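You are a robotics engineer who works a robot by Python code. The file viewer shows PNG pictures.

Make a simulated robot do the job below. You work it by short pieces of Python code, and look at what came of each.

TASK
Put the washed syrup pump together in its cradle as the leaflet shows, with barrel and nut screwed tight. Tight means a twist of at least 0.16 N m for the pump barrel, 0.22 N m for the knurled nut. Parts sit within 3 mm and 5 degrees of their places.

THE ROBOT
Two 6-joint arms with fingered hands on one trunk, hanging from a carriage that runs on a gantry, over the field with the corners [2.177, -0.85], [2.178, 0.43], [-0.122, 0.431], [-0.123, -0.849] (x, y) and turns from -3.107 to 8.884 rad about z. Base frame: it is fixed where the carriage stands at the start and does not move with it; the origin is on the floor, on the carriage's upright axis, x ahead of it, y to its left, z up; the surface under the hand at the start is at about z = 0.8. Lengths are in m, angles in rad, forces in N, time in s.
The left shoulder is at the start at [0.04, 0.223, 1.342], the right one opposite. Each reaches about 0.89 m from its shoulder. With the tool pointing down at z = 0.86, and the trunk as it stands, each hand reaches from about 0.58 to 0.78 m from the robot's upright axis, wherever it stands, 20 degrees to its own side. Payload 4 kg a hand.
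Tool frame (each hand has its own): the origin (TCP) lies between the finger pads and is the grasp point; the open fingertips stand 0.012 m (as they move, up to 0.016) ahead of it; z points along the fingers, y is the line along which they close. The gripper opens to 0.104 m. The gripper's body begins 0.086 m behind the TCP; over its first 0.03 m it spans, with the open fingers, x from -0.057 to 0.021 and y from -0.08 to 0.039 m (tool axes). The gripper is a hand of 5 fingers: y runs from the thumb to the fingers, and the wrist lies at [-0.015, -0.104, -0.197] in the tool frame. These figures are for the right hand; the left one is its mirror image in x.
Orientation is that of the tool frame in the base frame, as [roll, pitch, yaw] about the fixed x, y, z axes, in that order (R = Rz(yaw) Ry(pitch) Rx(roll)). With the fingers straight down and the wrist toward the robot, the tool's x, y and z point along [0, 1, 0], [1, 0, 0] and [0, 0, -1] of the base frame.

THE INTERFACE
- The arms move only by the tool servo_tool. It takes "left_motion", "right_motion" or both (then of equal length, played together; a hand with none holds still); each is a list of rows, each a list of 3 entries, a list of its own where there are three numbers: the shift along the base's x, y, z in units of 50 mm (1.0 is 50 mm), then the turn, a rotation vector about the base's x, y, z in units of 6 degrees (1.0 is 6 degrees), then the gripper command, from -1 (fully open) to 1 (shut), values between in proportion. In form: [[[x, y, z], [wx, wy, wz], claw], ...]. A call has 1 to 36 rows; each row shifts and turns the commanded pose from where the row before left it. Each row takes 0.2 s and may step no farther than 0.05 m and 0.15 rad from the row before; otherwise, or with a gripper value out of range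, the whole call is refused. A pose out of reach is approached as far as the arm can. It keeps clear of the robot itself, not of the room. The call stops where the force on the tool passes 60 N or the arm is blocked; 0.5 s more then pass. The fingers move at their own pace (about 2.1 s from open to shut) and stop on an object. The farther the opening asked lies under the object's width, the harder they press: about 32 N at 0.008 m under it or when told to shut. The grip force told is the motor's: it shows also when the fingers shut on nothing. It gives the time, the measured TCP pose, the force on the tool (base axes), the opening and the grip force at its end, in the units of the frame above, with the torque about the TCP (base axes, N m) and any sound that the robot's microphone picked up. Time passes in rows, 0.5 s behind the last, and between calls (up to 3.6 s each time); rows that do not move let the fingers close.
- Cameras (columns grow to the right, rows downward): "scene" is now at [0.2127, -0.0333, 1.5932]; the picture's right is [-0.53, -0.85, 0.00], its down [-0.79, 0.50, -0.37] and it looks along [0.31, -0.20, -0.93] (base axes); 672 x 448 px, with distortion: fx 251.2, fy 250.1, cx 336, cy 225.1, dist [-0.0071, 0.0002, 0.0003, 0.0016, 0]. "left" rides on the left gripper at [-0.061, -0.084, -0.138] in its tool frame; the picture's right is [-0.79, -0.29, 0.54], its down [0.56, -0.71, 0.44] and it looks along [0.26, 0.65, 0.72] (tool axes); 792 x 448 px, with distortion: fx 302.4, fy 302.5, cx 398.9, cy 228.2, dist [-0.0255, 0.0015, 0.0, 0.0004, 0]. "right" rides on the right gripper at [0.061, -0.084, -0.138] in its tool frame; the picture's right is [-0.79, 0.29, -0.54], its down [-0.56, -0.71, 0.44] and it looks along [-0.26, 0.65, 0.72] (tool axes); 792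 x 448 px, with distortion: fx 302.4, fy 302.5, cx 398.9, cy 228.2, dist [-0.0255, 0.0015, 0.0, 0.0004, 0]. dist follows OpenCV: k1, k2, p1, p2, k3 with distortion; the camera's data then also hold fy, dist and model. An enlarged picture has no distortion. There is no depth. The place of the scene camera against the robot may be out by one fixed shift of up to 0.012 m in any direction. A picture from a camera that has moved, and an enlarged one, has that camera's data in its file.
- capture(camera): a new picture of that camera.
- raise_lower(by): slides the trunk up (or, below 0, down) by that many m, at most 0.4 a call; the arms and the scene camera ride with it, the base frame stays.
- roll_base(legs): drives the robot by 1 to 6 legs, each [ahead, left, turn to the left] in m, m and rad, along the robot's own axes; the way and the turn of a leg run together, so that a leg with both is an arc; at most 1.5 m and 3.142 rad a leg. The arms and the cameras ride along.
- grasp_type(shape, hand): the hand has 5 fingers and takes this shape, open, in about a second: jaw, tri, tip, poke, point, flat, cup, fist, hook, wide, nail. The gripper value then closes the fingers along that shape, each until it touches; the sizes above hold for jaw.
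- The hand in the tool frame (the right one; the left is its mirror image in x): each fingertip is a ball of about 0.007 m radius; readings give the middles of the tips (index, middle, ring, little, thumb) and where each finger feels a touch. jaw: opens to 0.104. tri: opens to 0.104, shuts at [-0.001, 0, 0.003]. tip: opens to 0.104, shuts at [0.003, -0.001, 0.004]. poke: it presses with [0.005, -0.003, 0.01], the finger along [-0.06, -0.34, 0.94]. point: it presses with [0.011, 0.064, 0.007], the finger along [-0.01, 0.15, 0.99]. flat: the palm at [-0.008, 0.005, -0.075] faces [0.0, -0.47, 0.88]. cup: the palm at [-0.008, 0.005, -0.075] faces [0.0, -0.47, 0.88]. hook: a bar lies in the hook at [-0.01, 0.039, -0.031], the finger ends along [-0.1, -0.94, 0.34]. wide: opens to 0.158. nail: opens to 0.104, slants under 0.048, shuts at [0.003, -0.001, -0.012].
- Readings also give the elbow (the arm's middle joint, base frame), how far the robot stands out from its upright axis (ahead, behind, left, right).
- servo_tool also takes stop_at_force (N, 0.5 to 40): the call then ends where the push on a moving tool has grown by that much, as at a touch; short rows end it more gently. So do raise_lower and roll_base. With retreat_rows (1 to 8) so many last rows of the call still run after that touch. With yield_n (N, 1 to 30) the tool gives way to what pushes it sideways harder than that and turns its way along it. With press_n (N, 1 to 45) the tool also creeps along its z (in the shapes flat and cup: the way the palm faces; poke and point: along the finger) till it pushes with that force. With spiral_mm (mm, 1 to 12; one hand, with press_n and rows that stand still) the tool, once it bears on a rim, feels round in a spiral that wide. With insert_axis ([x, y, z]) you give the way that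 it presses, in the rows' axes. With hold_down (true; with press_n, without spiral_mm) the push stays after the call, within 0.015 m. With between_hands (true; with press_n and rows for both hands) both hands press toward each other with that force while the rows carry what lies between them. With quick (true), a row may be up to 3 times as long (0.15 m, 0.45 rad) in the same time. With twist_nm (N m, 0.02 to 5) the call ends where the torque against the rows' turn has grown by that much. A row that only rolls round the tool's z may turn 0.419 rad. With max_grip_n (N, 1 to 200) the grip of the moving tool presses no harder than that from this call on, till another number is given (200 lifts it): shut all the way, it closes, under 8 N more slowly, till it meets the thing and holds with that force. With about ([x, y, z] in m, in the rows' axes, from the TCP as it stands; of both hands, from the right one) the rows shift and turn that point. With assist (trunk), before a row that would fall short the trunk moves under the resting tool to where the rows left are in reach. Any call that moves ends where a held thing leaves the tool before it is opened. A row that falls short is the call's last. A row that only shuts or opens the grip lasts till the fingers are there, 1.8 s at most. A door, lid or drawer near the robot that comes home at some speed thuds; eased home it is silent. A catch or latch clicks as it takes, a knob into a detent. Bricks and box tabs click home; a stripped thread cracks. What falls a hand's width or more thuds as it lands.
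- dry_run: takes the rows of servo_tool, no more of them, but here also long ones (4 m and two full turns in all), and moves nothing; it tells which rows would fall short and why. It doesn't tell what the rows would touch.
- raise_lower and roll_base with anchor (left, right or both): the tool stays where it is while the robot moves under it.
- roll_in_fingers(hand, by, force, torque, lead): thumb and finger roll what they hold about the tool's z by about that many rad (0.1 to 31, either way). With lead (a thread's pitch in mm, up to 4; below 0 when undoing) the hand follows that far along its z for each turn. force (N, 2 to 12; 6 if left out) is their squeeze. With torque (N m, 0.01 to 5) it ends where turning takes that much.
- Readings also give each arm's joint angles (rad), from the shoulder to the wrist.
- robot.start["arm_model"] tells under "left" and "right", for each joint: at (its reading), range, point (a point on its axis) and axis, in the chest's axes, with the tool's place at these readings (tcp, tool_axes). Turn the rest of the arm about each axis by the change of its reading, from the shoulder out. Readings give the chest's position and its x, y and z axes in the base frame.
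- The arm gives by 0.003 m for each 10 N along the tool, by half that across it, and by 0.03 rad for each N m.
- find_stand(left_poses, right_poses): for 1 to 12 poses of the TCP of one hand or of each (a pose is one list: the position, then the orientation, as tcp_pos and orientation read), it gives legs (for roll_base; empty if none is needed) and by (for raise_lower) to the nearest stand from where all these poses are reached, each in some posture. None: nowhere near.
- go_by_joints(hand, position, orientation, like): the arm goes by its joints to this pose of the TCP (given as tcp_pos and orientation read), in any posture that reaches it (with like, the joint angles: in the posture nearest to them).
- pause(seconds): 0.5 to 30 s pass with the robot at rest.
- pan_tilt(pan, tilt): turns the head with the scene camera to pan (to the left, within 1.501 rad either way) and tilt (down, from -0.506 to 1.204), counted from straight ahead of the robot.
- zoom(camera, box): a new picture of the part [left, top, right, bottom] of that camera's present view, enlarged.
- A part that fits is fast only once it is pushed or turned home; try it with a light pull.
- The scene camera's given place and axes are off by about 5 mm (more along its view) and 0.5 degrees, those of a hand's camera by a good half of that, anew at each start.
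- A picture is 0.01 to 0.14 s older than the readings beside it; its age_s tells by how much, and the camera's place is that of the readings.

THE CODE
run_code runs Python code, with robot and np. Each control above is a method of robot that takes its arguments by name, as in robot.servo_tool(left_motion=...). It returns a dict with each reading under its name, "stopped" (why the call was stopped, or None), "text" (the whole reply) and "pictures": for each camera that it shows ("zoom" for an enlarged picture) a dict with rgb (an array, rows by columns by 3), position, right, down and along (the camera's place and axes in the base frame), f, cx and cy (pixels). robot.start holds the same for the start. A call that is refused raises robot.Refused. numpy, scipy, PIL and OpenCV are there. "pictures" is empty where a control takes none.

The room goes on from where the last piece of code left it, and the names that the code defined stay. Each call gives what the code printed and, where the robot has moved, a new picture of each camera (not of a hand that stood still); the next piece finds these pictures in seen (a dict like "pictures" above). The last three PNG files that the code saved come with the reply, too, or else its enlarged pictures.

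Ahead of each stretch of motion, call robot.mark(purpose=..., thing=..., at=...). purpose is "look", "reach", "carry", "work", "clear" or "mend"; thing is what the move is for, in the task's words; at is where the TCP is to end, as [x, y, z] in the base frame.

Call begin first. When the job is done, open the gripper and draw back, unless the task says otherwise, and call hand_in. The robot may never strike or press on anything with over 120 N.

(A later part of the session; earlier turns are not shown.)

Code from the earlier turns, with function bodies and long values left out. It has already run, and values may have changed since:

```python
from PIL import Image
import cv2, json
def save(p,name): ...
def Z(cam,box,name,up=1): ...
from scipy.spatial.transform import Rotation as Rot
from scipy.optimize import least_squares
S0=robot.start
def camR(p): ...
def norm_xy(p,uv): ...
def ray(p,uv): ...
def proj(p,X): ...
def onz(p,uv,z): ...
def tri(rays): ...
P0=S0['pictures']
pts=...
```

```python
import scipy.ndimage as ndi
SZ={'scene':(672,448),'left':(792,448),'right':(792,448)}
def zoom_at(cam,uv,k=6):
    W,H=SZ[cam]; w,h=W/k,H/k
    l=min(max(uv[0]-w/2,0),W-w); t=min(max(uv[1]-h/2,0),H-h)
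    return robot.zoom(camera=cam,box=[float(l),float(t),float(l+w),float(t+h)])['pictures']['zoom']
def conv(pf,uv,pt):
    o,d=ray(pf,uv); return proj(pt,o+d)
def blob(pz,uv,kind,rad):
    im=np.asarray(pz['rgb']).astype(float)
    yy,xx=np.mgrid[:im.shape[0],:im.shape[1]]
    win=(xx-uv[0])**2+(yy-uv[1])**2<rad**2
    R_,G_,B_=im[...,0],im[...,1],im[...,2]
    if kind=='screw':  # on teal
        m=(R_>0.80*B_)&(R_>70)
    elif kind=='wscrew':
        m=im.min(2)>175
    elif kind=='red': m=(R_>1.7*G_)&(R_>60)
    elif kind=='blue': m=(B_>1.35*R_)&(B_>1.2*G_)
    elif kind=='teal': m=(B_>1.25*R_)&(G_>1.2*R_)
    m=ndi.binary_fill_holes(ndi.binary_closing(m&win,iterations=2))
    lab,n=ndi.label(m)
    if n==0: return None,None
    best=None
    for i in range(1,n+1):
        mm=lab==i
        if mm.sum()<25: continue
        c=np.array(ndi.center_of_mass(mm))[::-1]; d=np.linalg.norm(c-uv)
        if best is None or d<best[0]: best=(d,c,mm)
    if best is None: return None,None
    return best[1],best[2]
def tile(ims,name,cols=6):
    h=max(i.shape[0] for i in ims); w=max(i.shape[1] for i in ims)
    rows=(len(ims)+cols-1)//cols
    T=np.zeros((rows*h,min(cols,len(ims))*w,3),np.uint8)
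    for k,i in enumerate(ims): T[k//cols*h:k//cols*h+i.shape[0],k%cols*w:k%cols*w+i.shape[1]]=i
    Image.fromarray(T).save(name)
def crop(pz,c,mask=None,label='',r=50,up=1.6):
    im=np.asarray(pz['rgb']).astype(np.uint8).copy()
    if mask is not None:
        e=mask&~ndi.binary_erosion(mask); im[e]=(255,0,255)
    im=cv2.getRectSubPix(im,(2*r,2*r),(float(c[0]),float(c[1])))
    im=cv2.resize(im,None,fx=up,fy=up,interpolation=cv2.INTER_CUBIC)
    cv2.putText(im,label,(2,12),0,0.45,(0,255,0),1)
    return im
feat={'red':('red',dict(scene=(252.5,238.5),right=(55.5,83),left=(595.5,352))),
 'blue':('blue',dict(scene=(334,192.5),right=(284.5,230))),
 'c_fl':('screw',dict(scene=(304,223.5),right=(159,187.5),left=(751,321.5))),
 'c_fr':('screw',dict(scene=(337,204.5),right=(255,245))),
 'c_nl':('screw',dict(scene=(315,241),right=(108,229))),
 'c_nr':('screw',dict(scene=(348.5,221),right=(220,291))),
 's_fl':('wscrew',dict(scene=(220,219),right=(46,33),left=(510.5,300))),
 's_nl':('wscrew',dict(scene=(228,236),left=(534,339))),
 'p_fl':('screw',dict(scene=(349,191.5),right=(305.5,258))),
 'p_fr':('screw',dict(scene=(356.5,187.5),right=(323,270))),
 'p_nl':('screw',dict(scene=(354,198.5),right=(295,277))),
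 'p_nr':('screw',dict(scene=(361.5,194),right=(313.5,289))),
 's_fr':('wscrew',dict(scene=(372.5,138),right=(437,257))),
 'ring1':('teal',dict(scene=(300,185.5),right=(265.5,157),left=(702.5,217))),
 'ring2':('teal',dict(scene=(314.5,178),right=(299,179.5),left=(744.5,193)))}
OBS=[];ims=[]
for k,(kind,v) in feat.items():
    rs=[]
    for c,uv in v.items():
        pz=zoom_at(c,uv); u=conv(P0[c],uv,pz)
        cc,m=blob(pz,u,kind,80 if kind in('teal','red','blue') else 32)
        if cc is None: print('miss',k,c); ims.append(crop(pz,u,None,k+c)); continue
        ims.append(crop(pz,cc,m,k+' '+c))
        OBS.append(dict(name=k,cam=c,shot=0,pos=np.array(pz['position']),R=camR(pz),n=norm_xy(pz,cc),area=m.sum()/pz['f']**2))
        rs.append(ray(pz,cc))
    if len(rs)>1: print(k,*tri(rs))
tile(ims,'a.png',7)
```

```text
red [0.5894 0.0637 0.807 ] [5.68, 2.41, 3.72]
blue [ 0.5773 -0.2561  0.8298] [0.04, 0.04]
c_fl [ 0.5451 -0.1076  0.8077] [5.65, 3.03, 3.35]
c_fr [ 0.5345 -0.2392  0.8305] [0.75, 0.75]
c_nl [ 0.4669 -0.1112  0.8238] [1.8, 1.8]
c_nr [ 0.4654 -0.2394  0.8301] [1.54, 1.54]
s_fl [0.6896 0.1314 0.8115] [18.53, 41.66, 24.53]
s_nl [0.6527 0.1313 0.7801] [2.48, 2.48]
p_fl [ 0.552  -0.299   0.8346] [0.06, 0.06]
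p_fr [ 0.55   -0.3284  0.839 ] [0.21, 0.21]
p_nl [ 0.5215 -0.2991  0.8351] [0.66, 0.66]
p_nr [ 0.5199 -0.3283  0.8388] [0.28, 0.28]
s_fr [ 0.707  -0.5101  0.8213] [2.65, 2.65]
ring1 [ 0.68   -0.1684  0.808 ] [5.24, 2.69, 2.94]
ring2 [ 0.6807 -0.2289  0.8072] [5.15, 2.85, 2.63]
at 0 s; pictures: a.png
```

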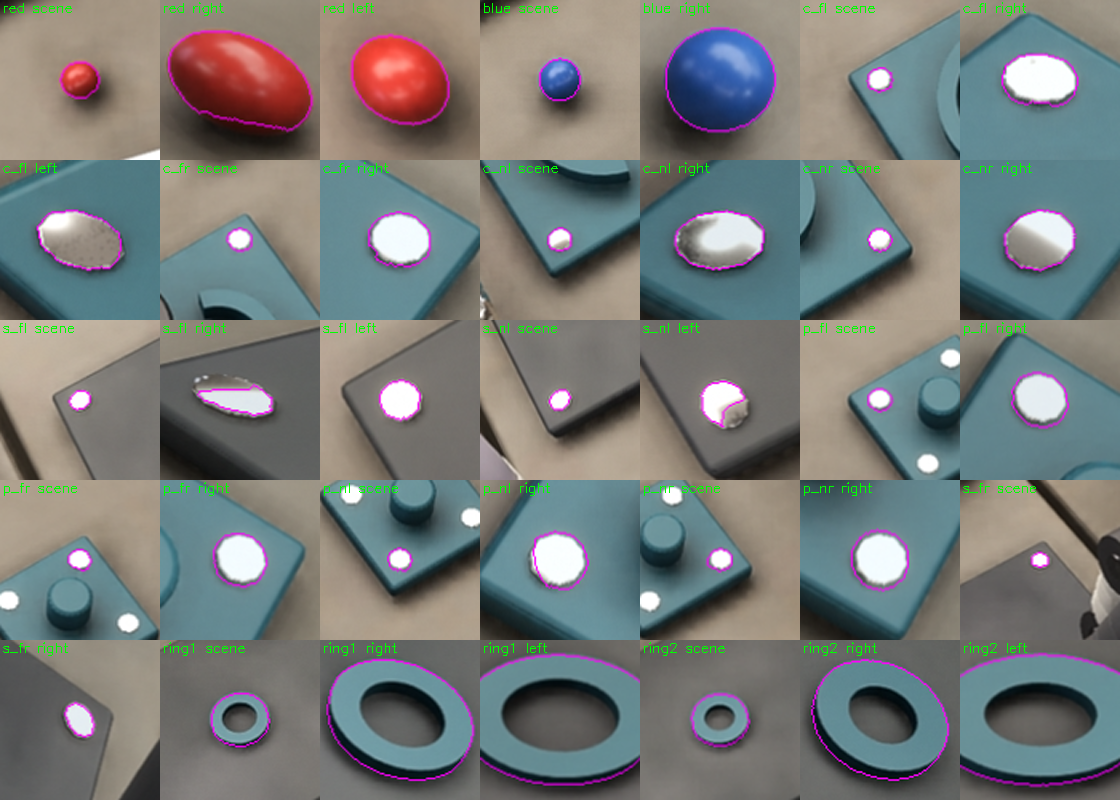

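```python
for o in OBS:
    if o['name']=='s_fl' and o['cam']=='right': o['name']='s_nl'; o['w']=0.3
    if o['name']=='s_nl' and o['cam']=='left': o['w']=0.3
    if o['name'].startswith('ring'): o['w']=0.5
CAL={c:np.zeros(6) for c in SZ}
LM={}
GROUP={'c_':'zc','p_':'zp','s_':'zs','ri':'zr'}
def corr(pos,R,x): return pos+R@x[:3], R@Rot.from_rotvec(x[3:]).as_matrix()
def BA(verbose=True,extra=None):
    names=sorted({o['name'] for o in OBS if sum(q['name']==o['name'] for q in OBS)>1})
    shots=sorted({(o['cam'],o['shot']) for o in OBS if o['cam']!='scene'})
    init=[]
    for n in names:
        if n in LM: init.append(LM[n]); continue
        rs=[]
        for o in OBS:
            if o['name']==n:
                d=o['R']@np.array([*o['n'],1]); rs.append((o['pos'],d/np.linalg.norm(d)))
        init.append(tri(rs)[0])
    x0=np.concatenate([CAL['scene'],CAL['left'],CAL['right'],np.ravel(init),np.zeros(6*len(shots))])
    N=len(names)
    def f(x,det=False):
        C=dict(scene=x[:6],left=x[6:12],right=x[12:18]); L=dict(zip(names,x[18:18+3*N].reshape(-1,3)))
        Sx=dict(zip(shots,x[18+3*N:].reshape(-1,6)))
        r=[C['scene']/np.array([.007,.007,.009,.009,.009,.009]),C['left']/np.array([.002,.002,.003,.005,.005,.005]),C['right']/np.array([.002,.002,.003,.005,.005,.005])]
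        for s in shots: r.append(Sx[s]/np.array([.0003]*3+[.001]*3))
        dd=[]
        for o in OBS:
            if o['name'] not in L: continue
            p,R=corr(o['pos'],o['R'],C[o['cam']]+Sx.get((o['cam'],o['shot']),0))
            Y=(L[o['name']]-p)@R; e=(Y[:2]/Y[2]-o['n'])
            r.append(e/0.0005*o.get('w',1)); dd.append((o['name'],o['cam'],o['shot'],e*Y[2]*1000))
        for g in GROUP:
            zs=np.array([L[n][2] for n in names if n.startswith(g)])
            if len(zs)>1: r.append((zs-zs.mean())/0.0001)
        if extra: r.append(extra(L))
        return (C,L,dd) if det else np.concatenate(r)
    s=least_squares(f,x0,loss='soft_l1',f_scale=2.0)
    C,L,dd=f(s.x,True); CAL.update(C); LM.update(L)
    if verbose:
        print('cost',s.cost)
        for c in C: print(c,C[c])
        for n in L: print(n,L[n])
        print('worst',[(d[0],d[1],d[2],np.round(d[3],2)) for d in sorted(dd,key=lambda d:-np.linalg.norm(d[3]))[:4]])
    return s
s=BA()
cov=np.linalg.inv(s.jac.T@s.jac); print(np.sqrt(np.diag(cov))[:30])
def fix(p,cam):
    q=dict(p); pos,R=corr(np.array(p['position'],float),camR(p),CAL[cam]); q['position']=pos; q['right'],q['down'],q['along']=R.T; return q
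for o in OBS:
    if o['name'] in('red','blue'):
        p,R=corr(o['pos'],o['R'],CAL[o['cam']]); d=np.linalg.norm(LM[o['name']]-p); ct=1/np.sqrt(1+o['n']@o['n'])
        print(o['name'],o['cam'],'dia',2*d*np.sqrt(o['area']*ct**3/np.pi))
```

```text
cost 2.745607523312044
scene [-0.0044  0.0003  0.0004 -0.0013 -0.0041  0.0053]
left [-0.0001  0.0003 -0.0016  0.0006  0.002   0.0017]
right [ 0.0002  0.      0.0015  0.001  -0.0016 -0.0016]
blue [ 0.5898 -0.2551  0.8085]
c_fl [ 0.545  -0.1054  0.8094]
c_fr [ 0.5453 -0.2375  0.8094]
c_nl [ 0.473  -0.1054  0.8094]
c_nr [ 0.4733 -0.2376  0.8094]
p_fl [ 0.5659 -0.3007  0.8083]
p_fr [ 0.566  -0.3328  0.8083]
p_nl [ 0.5342 -0.301   0.8083]
p_nr [ 0.534  -0.3327  0.8083]
red [0.5901 0.0658 0.8073]
ring1 [ 0.6789 -0.1662  0.8105]
ring2 [ 0.6789 -0.2262  0.8105]
s_fl [0.7155 0.1303 0.808 ]
s_fr [ 0.7176 -0.5137  0.808 ]
s_nl [0.6435 0.1303 0.808 ]
worst [('s_nl', 'left', 0, array([0.32, 0.41])), ('p_nl', 'scene', 0, array([-0.03, -0.29])), ('ring2', 'scene', 0, array([0.28, 0.09])), ('ring1', 'scene', 0, array([0.25, 0.1 ]))]
[0.0033 0.004  0.0037 0.0047 0.0039 0.0033 0.0019 0.0018 0.0024 0.004  0.0044 0.0033 0.0018 0.0019 0.0024 0.0041 0.0032 0.0034 0.0032 0.0024 0.0057 0.0028
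 0.002  0.0054 0.0028 0.0023 0.0054 0.0025 0.002  0.0054]
red scene dia 0.012781051574100503
red right dia 0.012361267963828386
red left dia 0.012818611997747602
blue scene dia 0.015618178175057985
blue right dia 0.015777327487017868
at 0 s; pictures: none, as the robot has not moved
```

```python
def ZX(cam,X,k=6,pf=None):
    pf=pf or CUR[cam]
    uv=proj(fix(pf,cam),X)
    raw=zoom_at(cam,uv,k); q=fix(raw,cam); q['raw']=raw; q['cam']=cam
    return q
CUR=dict(P0)
def circ(c,r,n=72,a0=0,a1=2*np.pi):
    a=np.linspace(a0,a1,n); return np.array(c,float)+np.stack([r*np.cos(a),r*np.sin(a),0*a],1)
def show(p,name,curves=(),up=1.6,box=None,grid=False,gain=1.0):
    im=np.clip(np.asarray(p['rgb']).astype(float)*gain,0,255).astype(np.uint8)
    l,t=0,0
    if box is not None:
        l,t,r,b=box; im=im[t:b,l:r]
    im=cv2.resize(im,None,fx=up,fy=up,interpolation=cv2.INTER_CUBIC)
    cols=[(255,0,0),(0,255,0),(255,0,255),(255,255,0),(0,255,255),(255,128,0)]
    for i,cv in enumerate(curves):
        u=(proj(p,np.asarray(cv).reshape(-1,3))-[l,t]+0.5)*up-0.5
        if len(u)==1: cv2.drawMarker(im,tuple(int(round(v)) for v in u[0]),cols[i%6],cv2.MARKER_CROSS,12,1)
        else: cv2.polylines(im,[np.round(u*16).astype(np.int32)],False,cols[i%6],1,cv2.LINE_AA,4)
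    if name: Image.fromarray(im).save(name)
    return im
def up2(uv,up=1.6,l=0,t=0): return (np.array(uv,float)+0.5)/up-0.5+[l,t]
def fitcirc(views,c0,r0,fixz=None,fixr=None,rng=(8,4,3),pol=0,arcs=None,verbose=True):
    # views: list of corrected pictures; edge-based fit of a level circle
    x=np.array([*c0,r0],float)
    G=[ndi.gaussian_filter(np.asarray(p['rgb']).astype(float),(1,1,0)) for p in views]
    for w in rng:
        data=[]
        for i,(p,g) in enumerate(zip(views,G)):
            a0,a1=(0,2*np.pi) if arcs is None or arcs[i] is None else np.radians(arcs[i])
            A=np.linspace(a0,a1,90)
            e=np.stack([np.cos(A),np.sin(A),0*A],1); tt=np.stack([-np.sin(A),np.cos(A),0*A],1)
            u=proj(p,x[:3]+x[3]*e); t=proj(p,x[:3]+x[3]*e+1e-4*tt)-u; t/=np.linalg.norm(t,axis=1)[:,None]
            n=np.stack([t[:,1],-t[:,0]],1); n*=np.sign(((u-proj(p,x[:3]))*n).sum(1))[:,None]
            s=np.arange(-w,w+.01,.25)
            Q=u[:,None]+s[None,:,None]*n[:,None]
            V=np.stack([ndi.map_coordinates(g[...,k],[Q[...,1],Q[...,0]],order=1,mode='nearest') for k in range(3)],-1)
            D=np.gradient(V,axis=1); M=np.linalg.norm(D,axis=2) if pol==0 else pol*D.sum(2)
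            j=M.argmax(1); ok=(j>0)&(j<len(s)-1)&(M.max(1)>0.8)
            data.append((p,e[ok],Q[np.arange(len(A)),j][ok],n[ok]))
        def f(y):
            r=[((proj(p,y[:3]+y[3]*e)-q)*n).sum(1) for p,e,q,n in data if len(e)]
            if fixz is not None: r.append([(y[2]-fixz)*1e6])
            if fixr is not None: r.append([(y[3]-fixr)*1e6])
            return np.concatenate(r)
        so=least_squares(f,x,loss='cauchy',f_scale=0.8,x_scale=1e-3); x=so.x
    if verbose: print('circle',x,'medres px',np.median(abs(so.fun)).round(2),'n',len(so.fun))
    return x
cs=ZX('scene',[0.51,-0.172,0.81]); cr=ZX('right',[0.51,-0.172,0.81],3.5)
show(cs,'a.png');show(cr,'b.png')
bs=ZX('scene',[0.53,0.04,0.82]); bl=ZX('left',[0.53,0.04,0.82]); show(bl,'c.png')
```

```text
at 0 s; pictures: a.png, b.png, c.png
```

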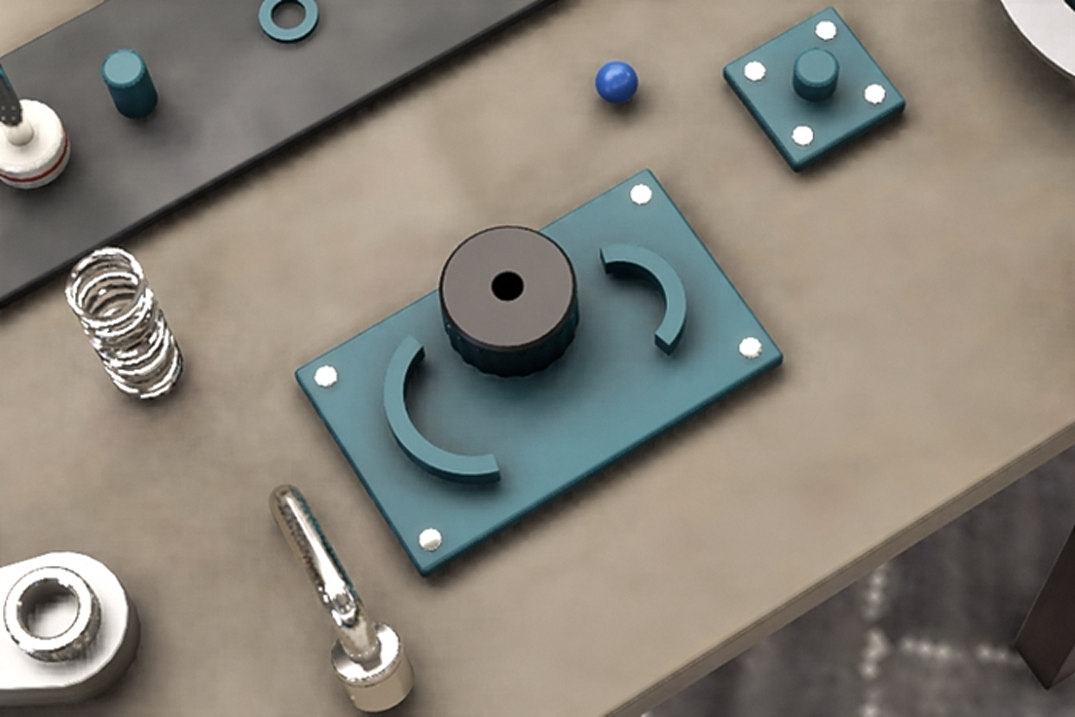

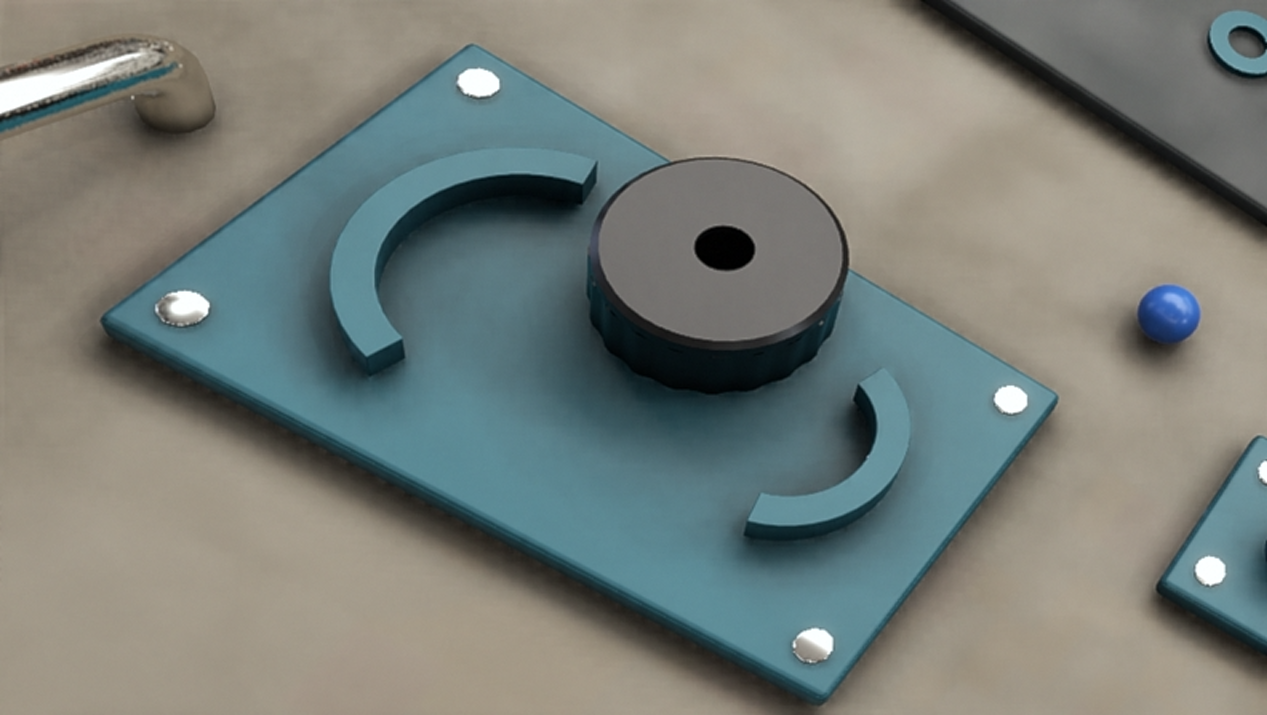

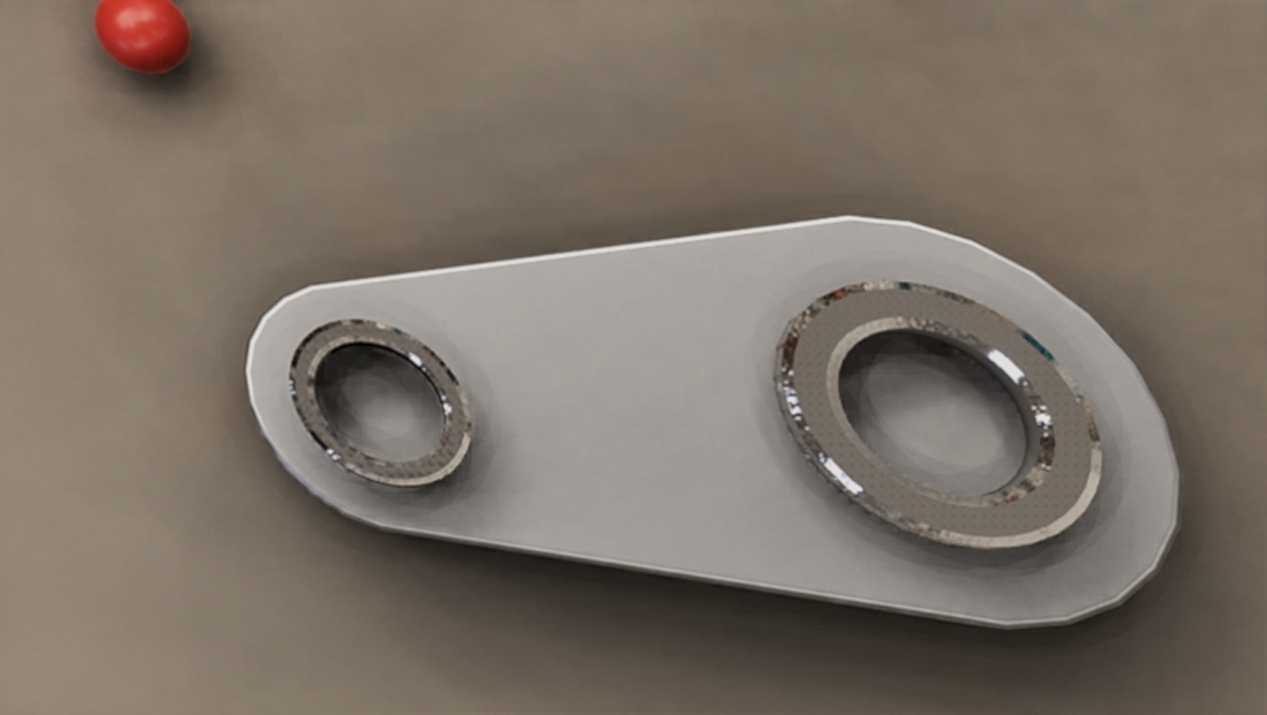

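```python
def T2(*a,up=1.6): 
    X,r=tri([ray(p,up2(uv,up)) for p,uv in a]); print('tri',X,r); return X
nut=T2((cs,(507,286)),(cr,(724,248)))
a1=T2((cs,(424,347)),(cr,(582,184)))
a2=T2((cs,(494,454)),(cr,(402,341)))
a3=T2((cs,(605,263)),(cr,(858,385)))
a4=T2((cs,(655,334)),(cr,(761,493)))
nh=fitcirc([cs,cr],nut,0.005); nt=fitcirc([cs,cr],nut,0.022,rng=(5,3,2))
zA=np.mean([a1[2],a2[2],a3[2],a4[2]])
A1=fitcirc([cs,cr],[0.509,-0.143,zA],0.026,fixz=zA,arcs=[(30,150)]*2,rng=(6,3,2))
A2=fitcirc([cs,cr],[0.509,-0.205,zA],0.018,fixz=zA,arcs=[(215,325)]*2,rng=(6,3,2))
cv=[circ(nh[:3],nh[3]),circ(nt[:3],nt[3]),circ(A1[:3],A1[3]),circ(A2[:3],A2[3])]
show(cs,'a.png',cv);show(cr,'b.png',cv);show(bs,'c.png')
```

```text
tri [ 0.5302 -0.1728  0.8337] [0.05, 0.05]
tri [ 0.5325 -0.139   0.8189] [0.31, 0.31]
tri [ 0.4851 -0.139   0.8177] [0.04, 0.04]
tri [ 0.5257 -0.21    0.8174] [0.14, 0.14]
tri [ 0.4932 -0.21    0.8179] [0.18, 0.18]
circle [ 0.5303 -0.1729  0.8338  0.0055] medres px 0.01 n 180
circle [ 0.5306 -0.173   0.8342  0.0229] medres px 0.3 n 175
circle [ 0.505  -0.1365  0.818   0.0218] medres px 0.48 n 104
circle [ 0.5095 -0.2052  0.818   0.0168] medres px 0.25 n 181
at 0 s; pictures: a.png, b.png, c.png
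```

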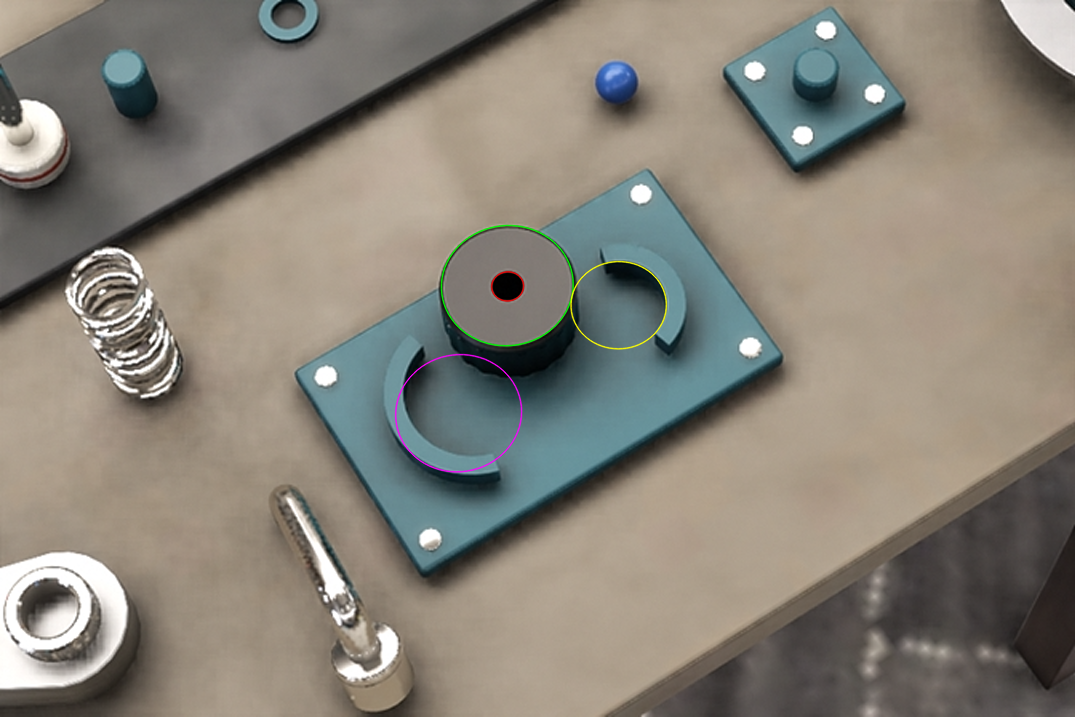

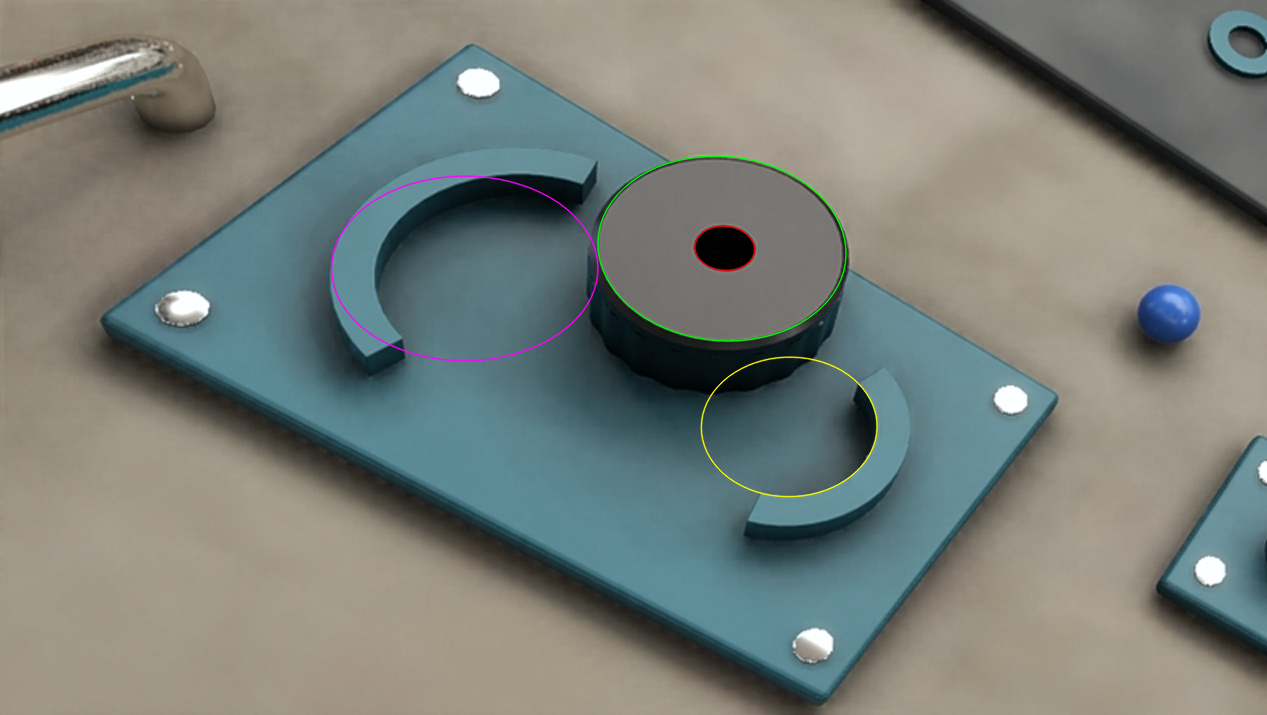

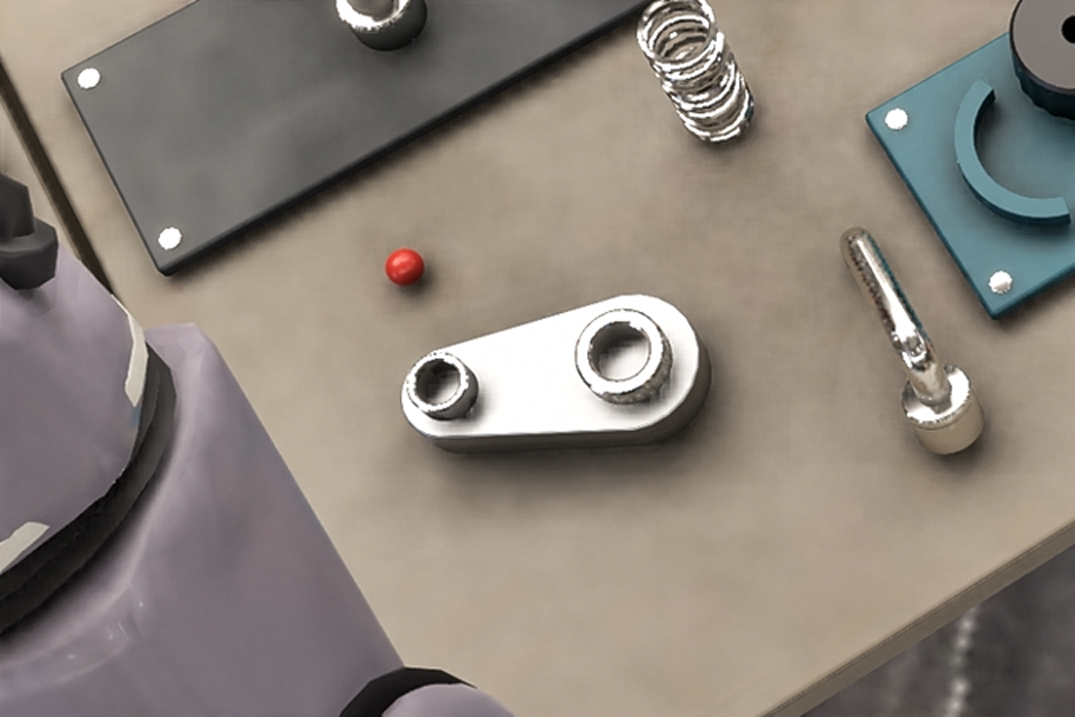

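```python
A1=fitcirc([cs,cr],[0.509,-0.1455,zA],0.0247,fixz=zA,arcs=[(25,155)]*2,rng=(3,2,2))
b1=T2((bs,(619,349)),(bl,(939,412))); b2=T2((bs,(438,381)),(bl,(380,402)))
B1=fitcirc([bs,bl],b1,0.0155,rng=(5,3,2)); B1i=fitcirc([bs,bl],b1,0.0095,rng=(5,3,2))
B2=fitcirc([bs,bl],b2,0.0105,rng=(5,3,2)); B2i=fitcirc([bs,bl],b2,0.0075,rng=(5,3,2))
br=ZX('right',[0.52,0.02,0.83],5)
cv=[circ(x[:3],x[3]) for x in (B1,B1i,B2,B2i)]
for z in (0.80,0.825): cv+= [circ([*B1[:2],z],0.024),circ([*B2[:2],z],0.016)]
show(bs,'a.png',cv,up=3,box=(220,150,480,310));show(bl,'b.png',cv);show(br,'c.png',cv)
print(np.linalg.norm(B1[:2]-B2[:2]),np.degrees(np.arctan2(*(B2[:2]-B1[:2])[::-1])))
```

```text
circle [ 0.5094 -0.1452  0.818   0.0247] medres px 0.25 n 181
tri [0.512  0.0152 0.8359] [0.25, 0.25]
tri [0.535  0.0705 0.8343] [0.16, 0.16]
circle [0.5121 0.0155 0.8355 0.015 ] medres px 0.49 n 163
circle [0.5121 0.0157 0.8367 0.0094] medres px 0.37 n 150
circle [0.5351 0.0707 0.8357 0.0102] medres px 0.29 n 166
circle [0.5351 0.0707 0.8338 0.0074] medres px 0.35 n 168
0.059828788207726136 67.3501298324669
at 0 s; pictures: a.png, b.png, c.png
```

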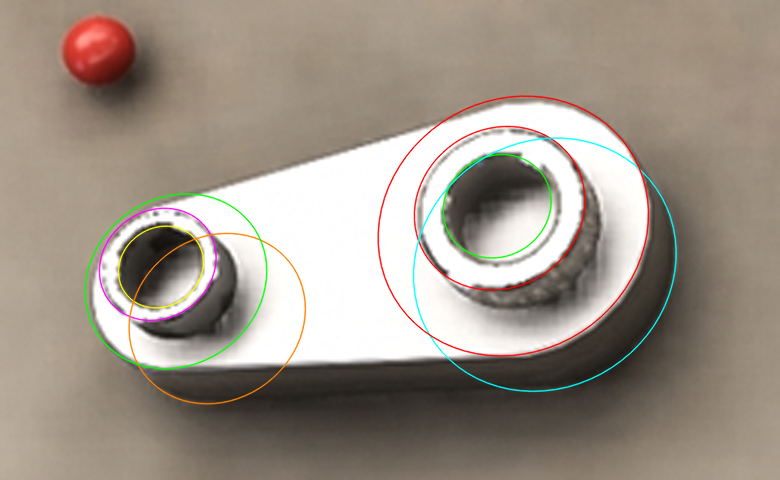

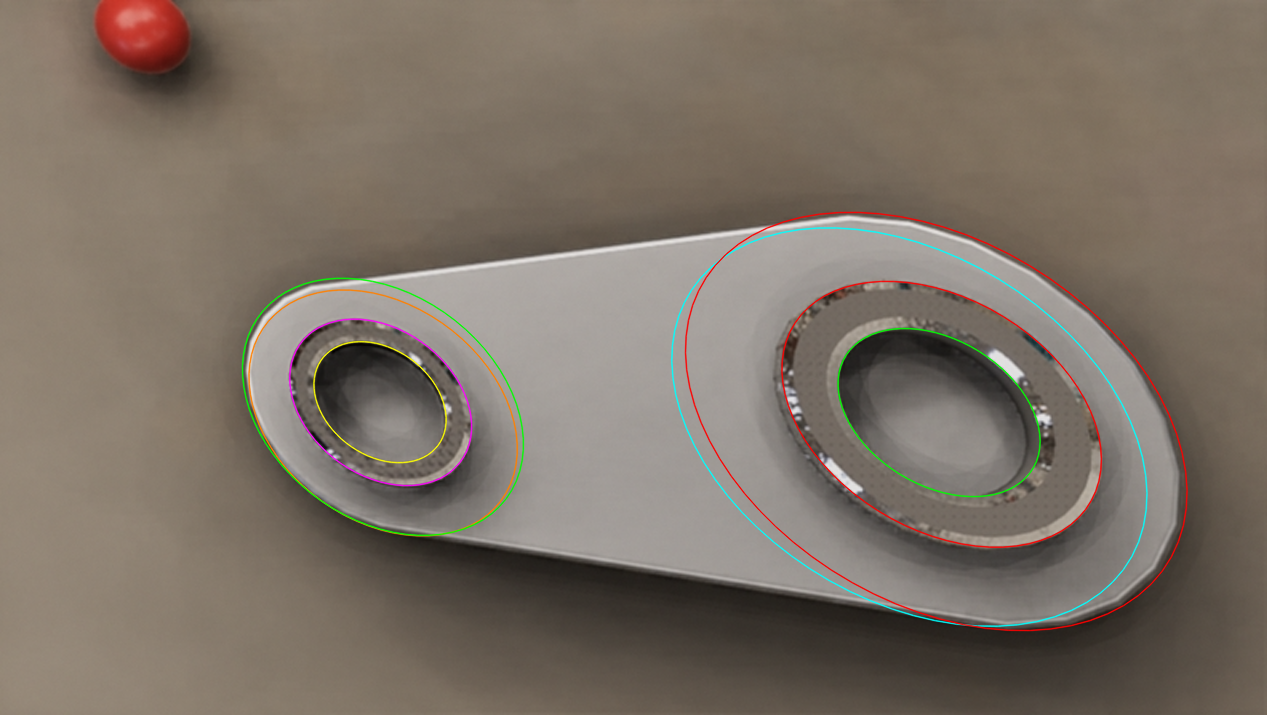

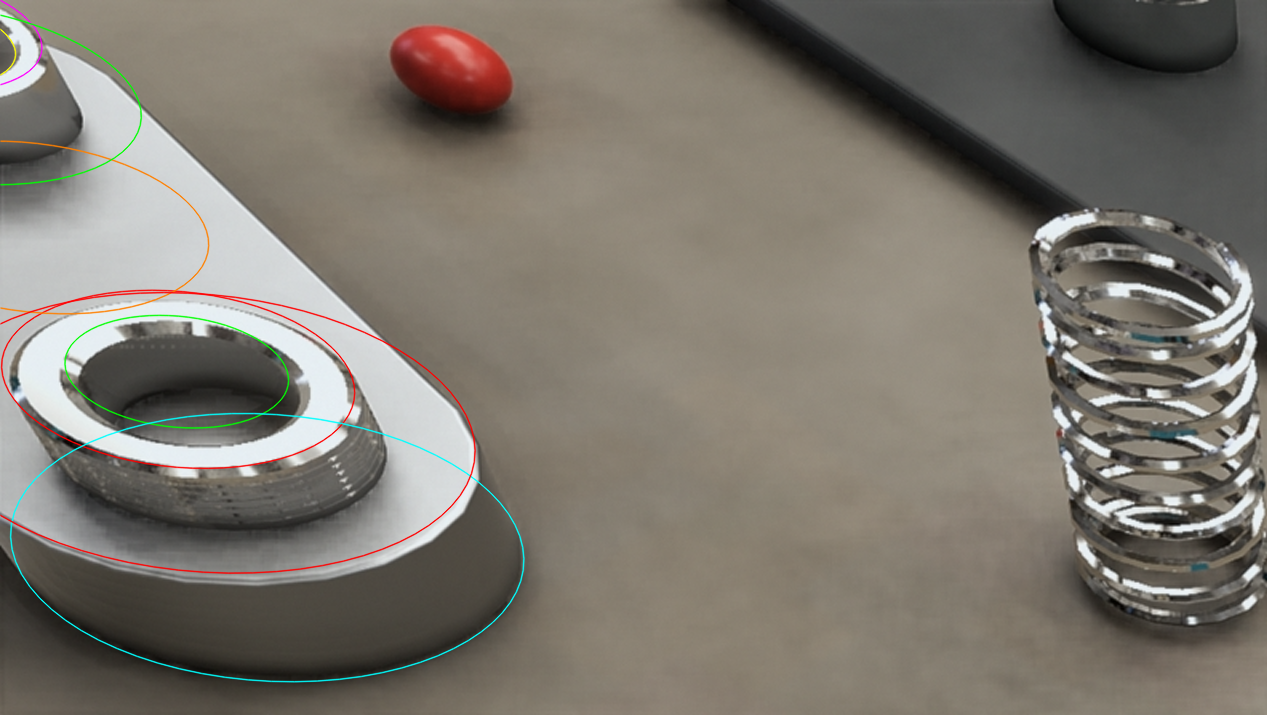

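```python
B1=fitcirc([bs,bl,br],[*B1[:2],0.834],0.015,rng=(4,3,2))
ts=ZX('scene',[0.70,0.02,0.87]); tl=ZX('left',[0.70,0.02,0.87],4); tr=ZX('right',[0.69,0.0,0.85],3.5)
show(ts,'a.png');show(tl,'b.png');show(tr,'c.png')
```

```text
circle [0.512  0.0153 0.8336 0.015 ] medres px 0.38 n 207
at 0 s; pictures: a.png, b.png, c.png
```

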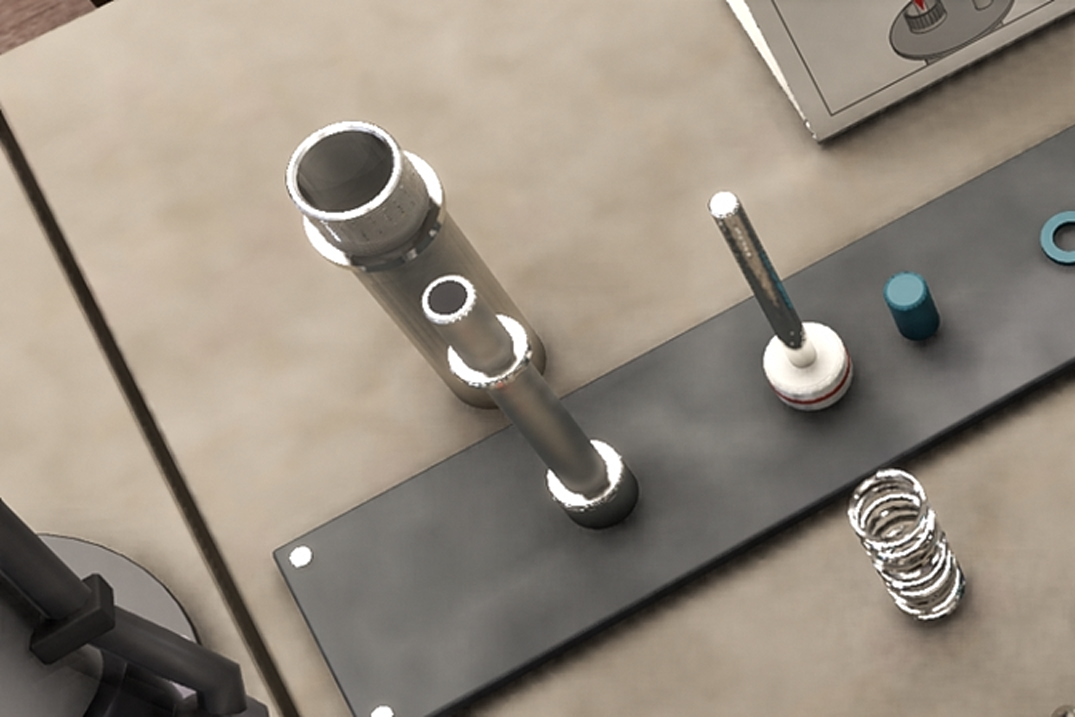

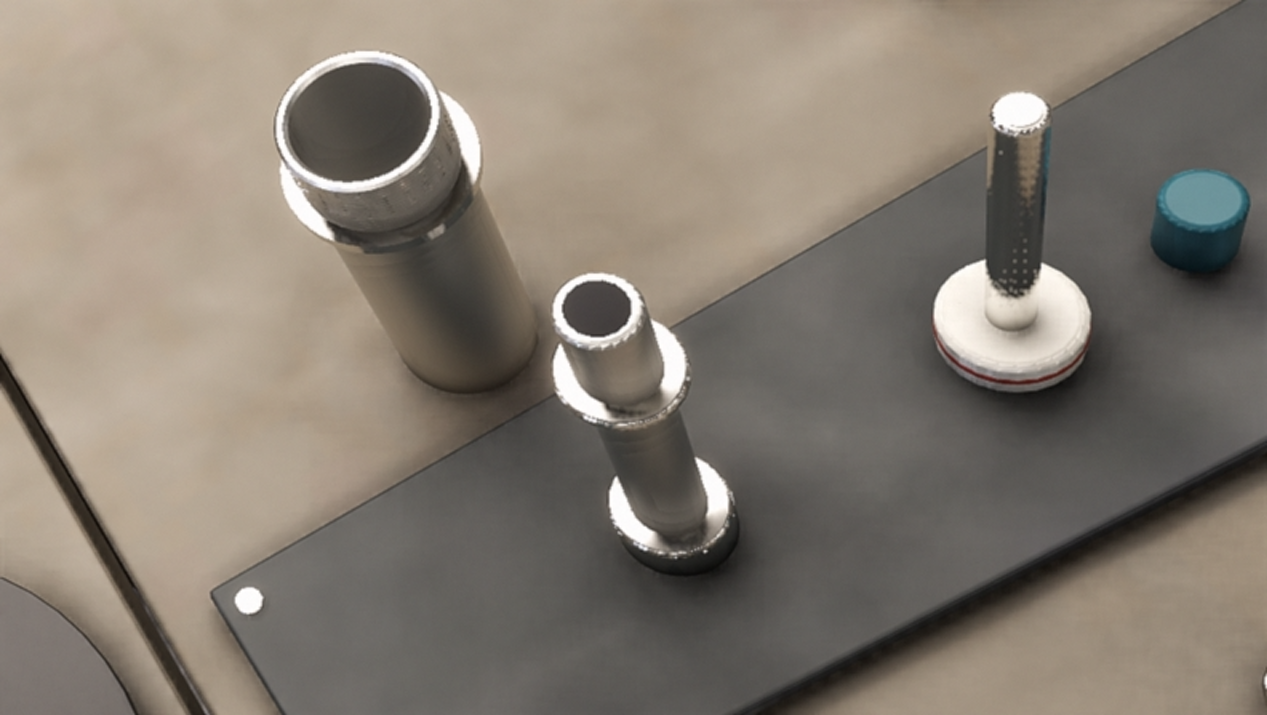

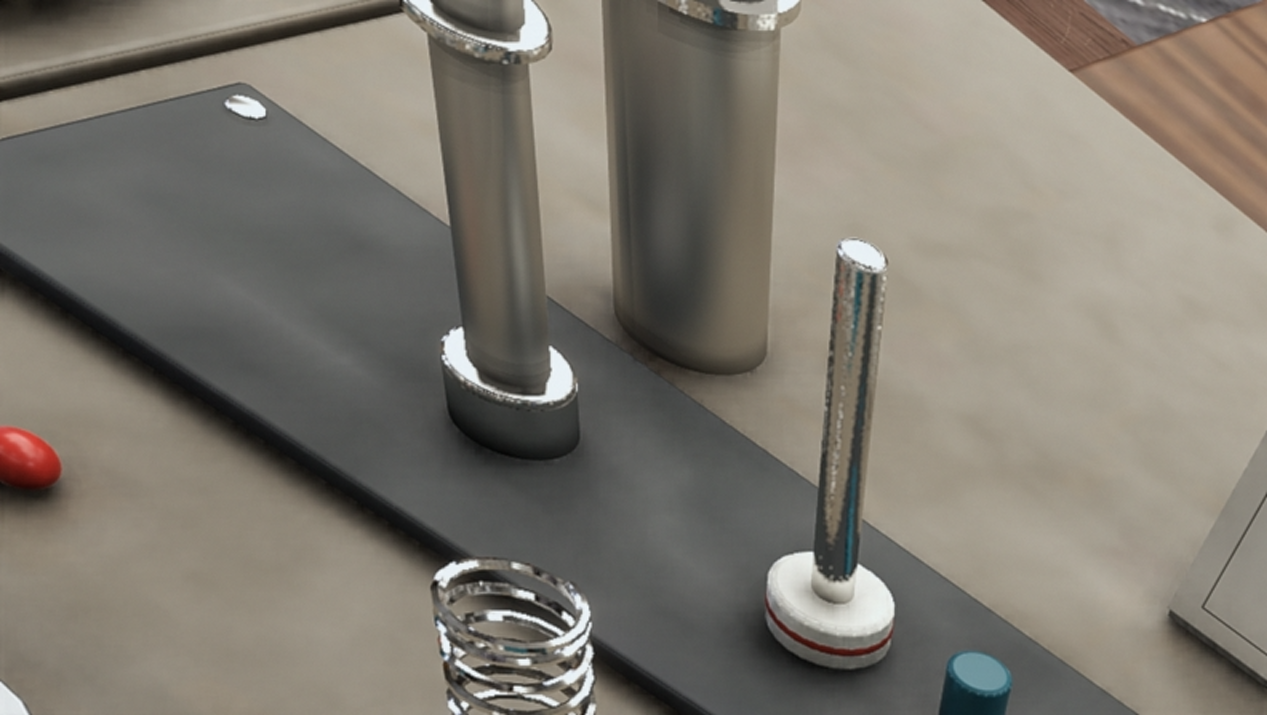

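```python
bar=T2((ts,(344,171)),(tl,(358,122))); ris=T2((ts,(448,298)),(tl,(598,310))); plu=T2((ts,(723,204)),(tl,(1020,111)),(tr,(861,254)))
BAR=fitcirc([ts,tl],bar,0.0152,rng=(4,3,2)); RIS=fitcirc([ts,tl],ris,0.0062,rng=(4,3,2)); 
peg=T2((ts,(906,290)),(tl,(1202,198)),(tr,(978,674)))
spr=T2((ts,(887,507)),(tr,(513,602)))
def stack(xy,prof): return [circ([xy[0],xy[1],z],r) for z,r in prof]
cv=stack(BAR,[(BAR[2],0.018),(BAR[2]-0.024,0.023),(0.801,0.019)])+stack(RIS,[(RIS[2],0.0085),(RIS[2]-0.03,0.014),(0.826,0.015),(0.807,0.015)])+stack(plu,[(plu[2],0.005),(0.819,0.015),(0.807,0.015)])+stack(spr,[(spr[2],0.013),(0.801,0.013)])
show(ts,'a.png',cv);show(tl,'b.png',cv);show(tr,'c.png',cv)
```

```text
tri [0.7527 0.0397 0.9355] [0.22, 0.22]
tri [0.6789 0.029  0.9531] [0.18, 0.18]
tri [ 0.6803 -0.0578  0.929 ] [0.27, 0.55, 0.27]
circle [0.7543 0.0397 0.9336 0.0156] medres px 0.32 n 162
circle [0.6795 0.0289 0.953  0.006 ] medres px 0.47 n 179
tri [ 0.6793 -0.1013  0.8326] [0.31, 0.5, 0.56]
tri [ 0.5856 -0.054   0.8738] [0.45, 0.45]
at 0 s; pictures: a.png, b.png, c.png
```

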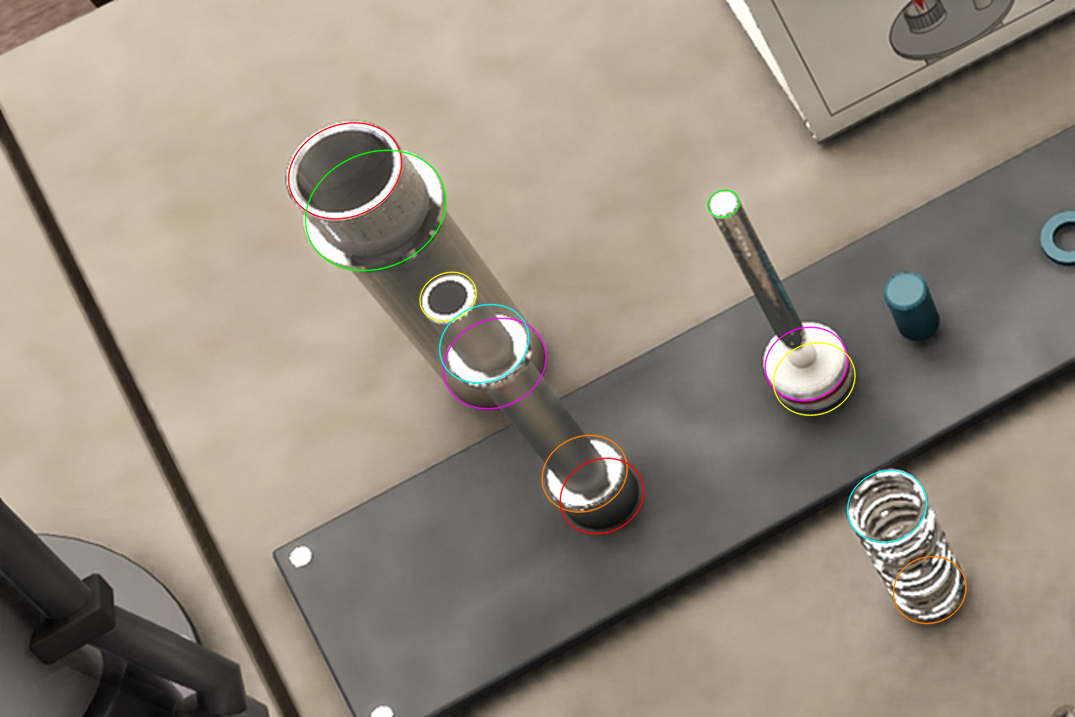

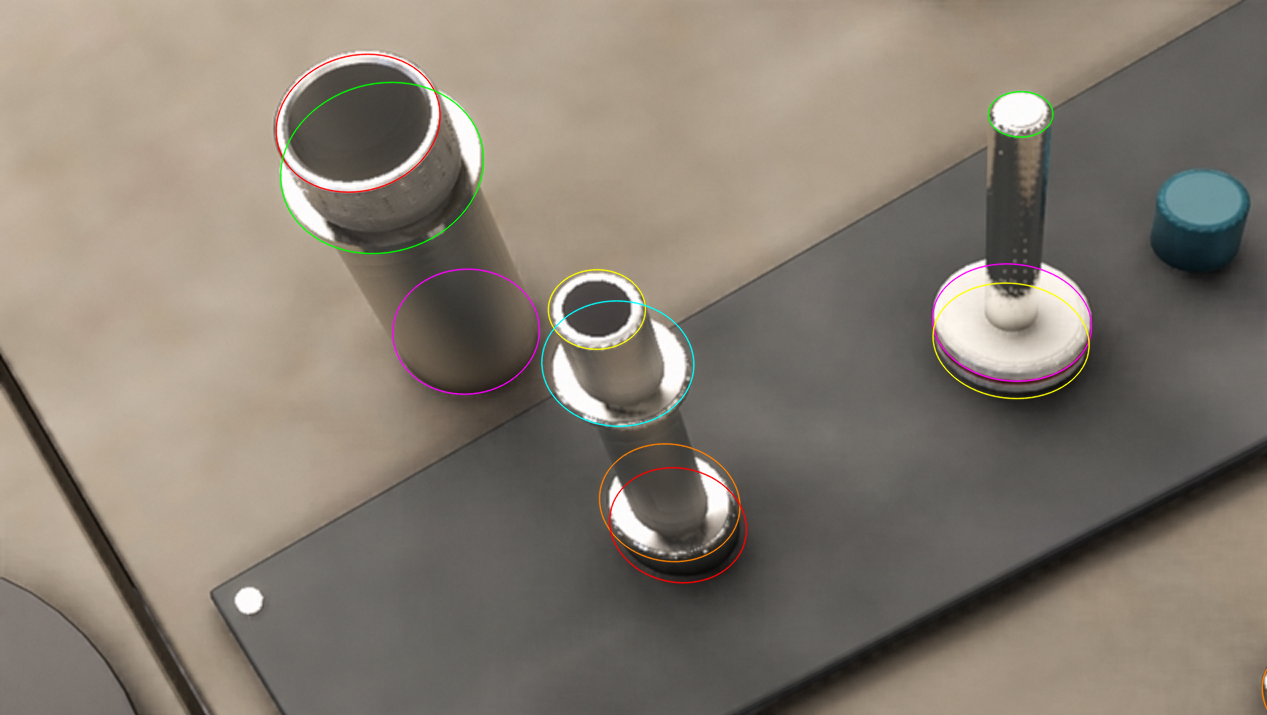

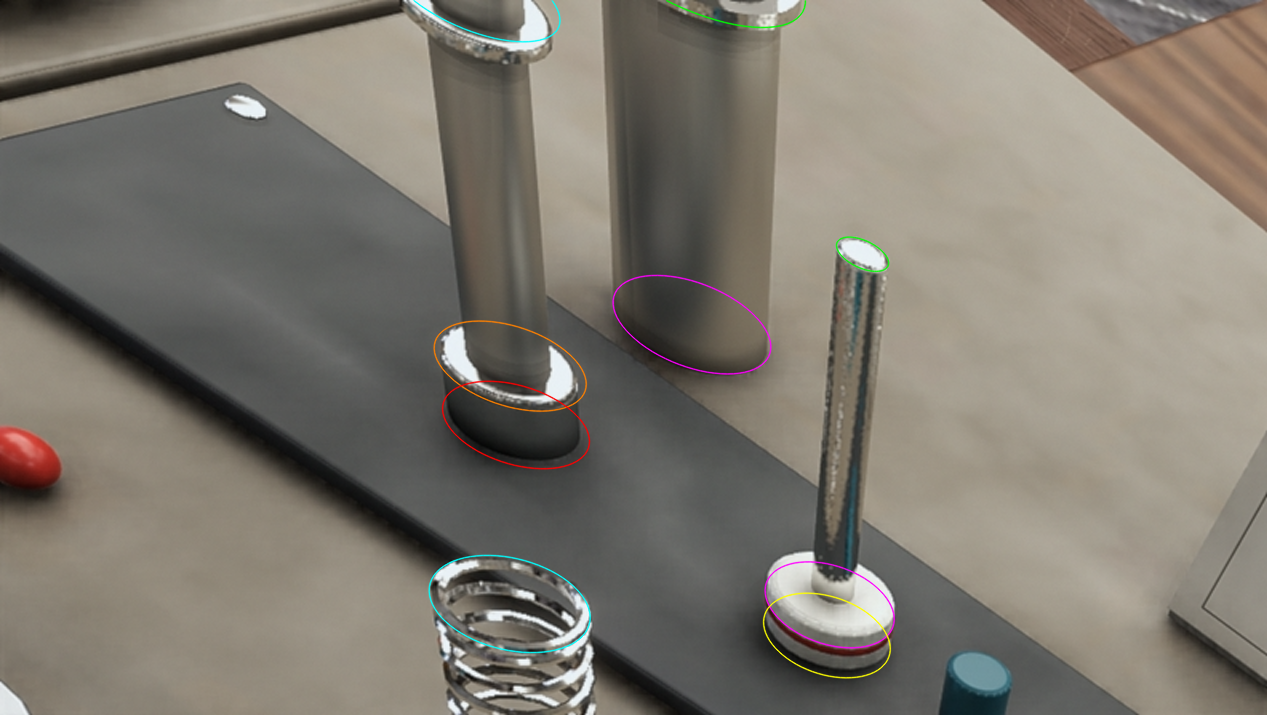

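```python
ss=ZX('scene',[0.48,-0.06,0.82]); sr=ZX('right',[0.48,-0.06,0.82],5); sl=ZX('left',[0.48,-0.06,0.82],5)
show(ss,'a.png');show(sr,'b.png');show(sl,'c.png')
```

```text
at 0 s; pictures: a.png, b.png, c.png
```

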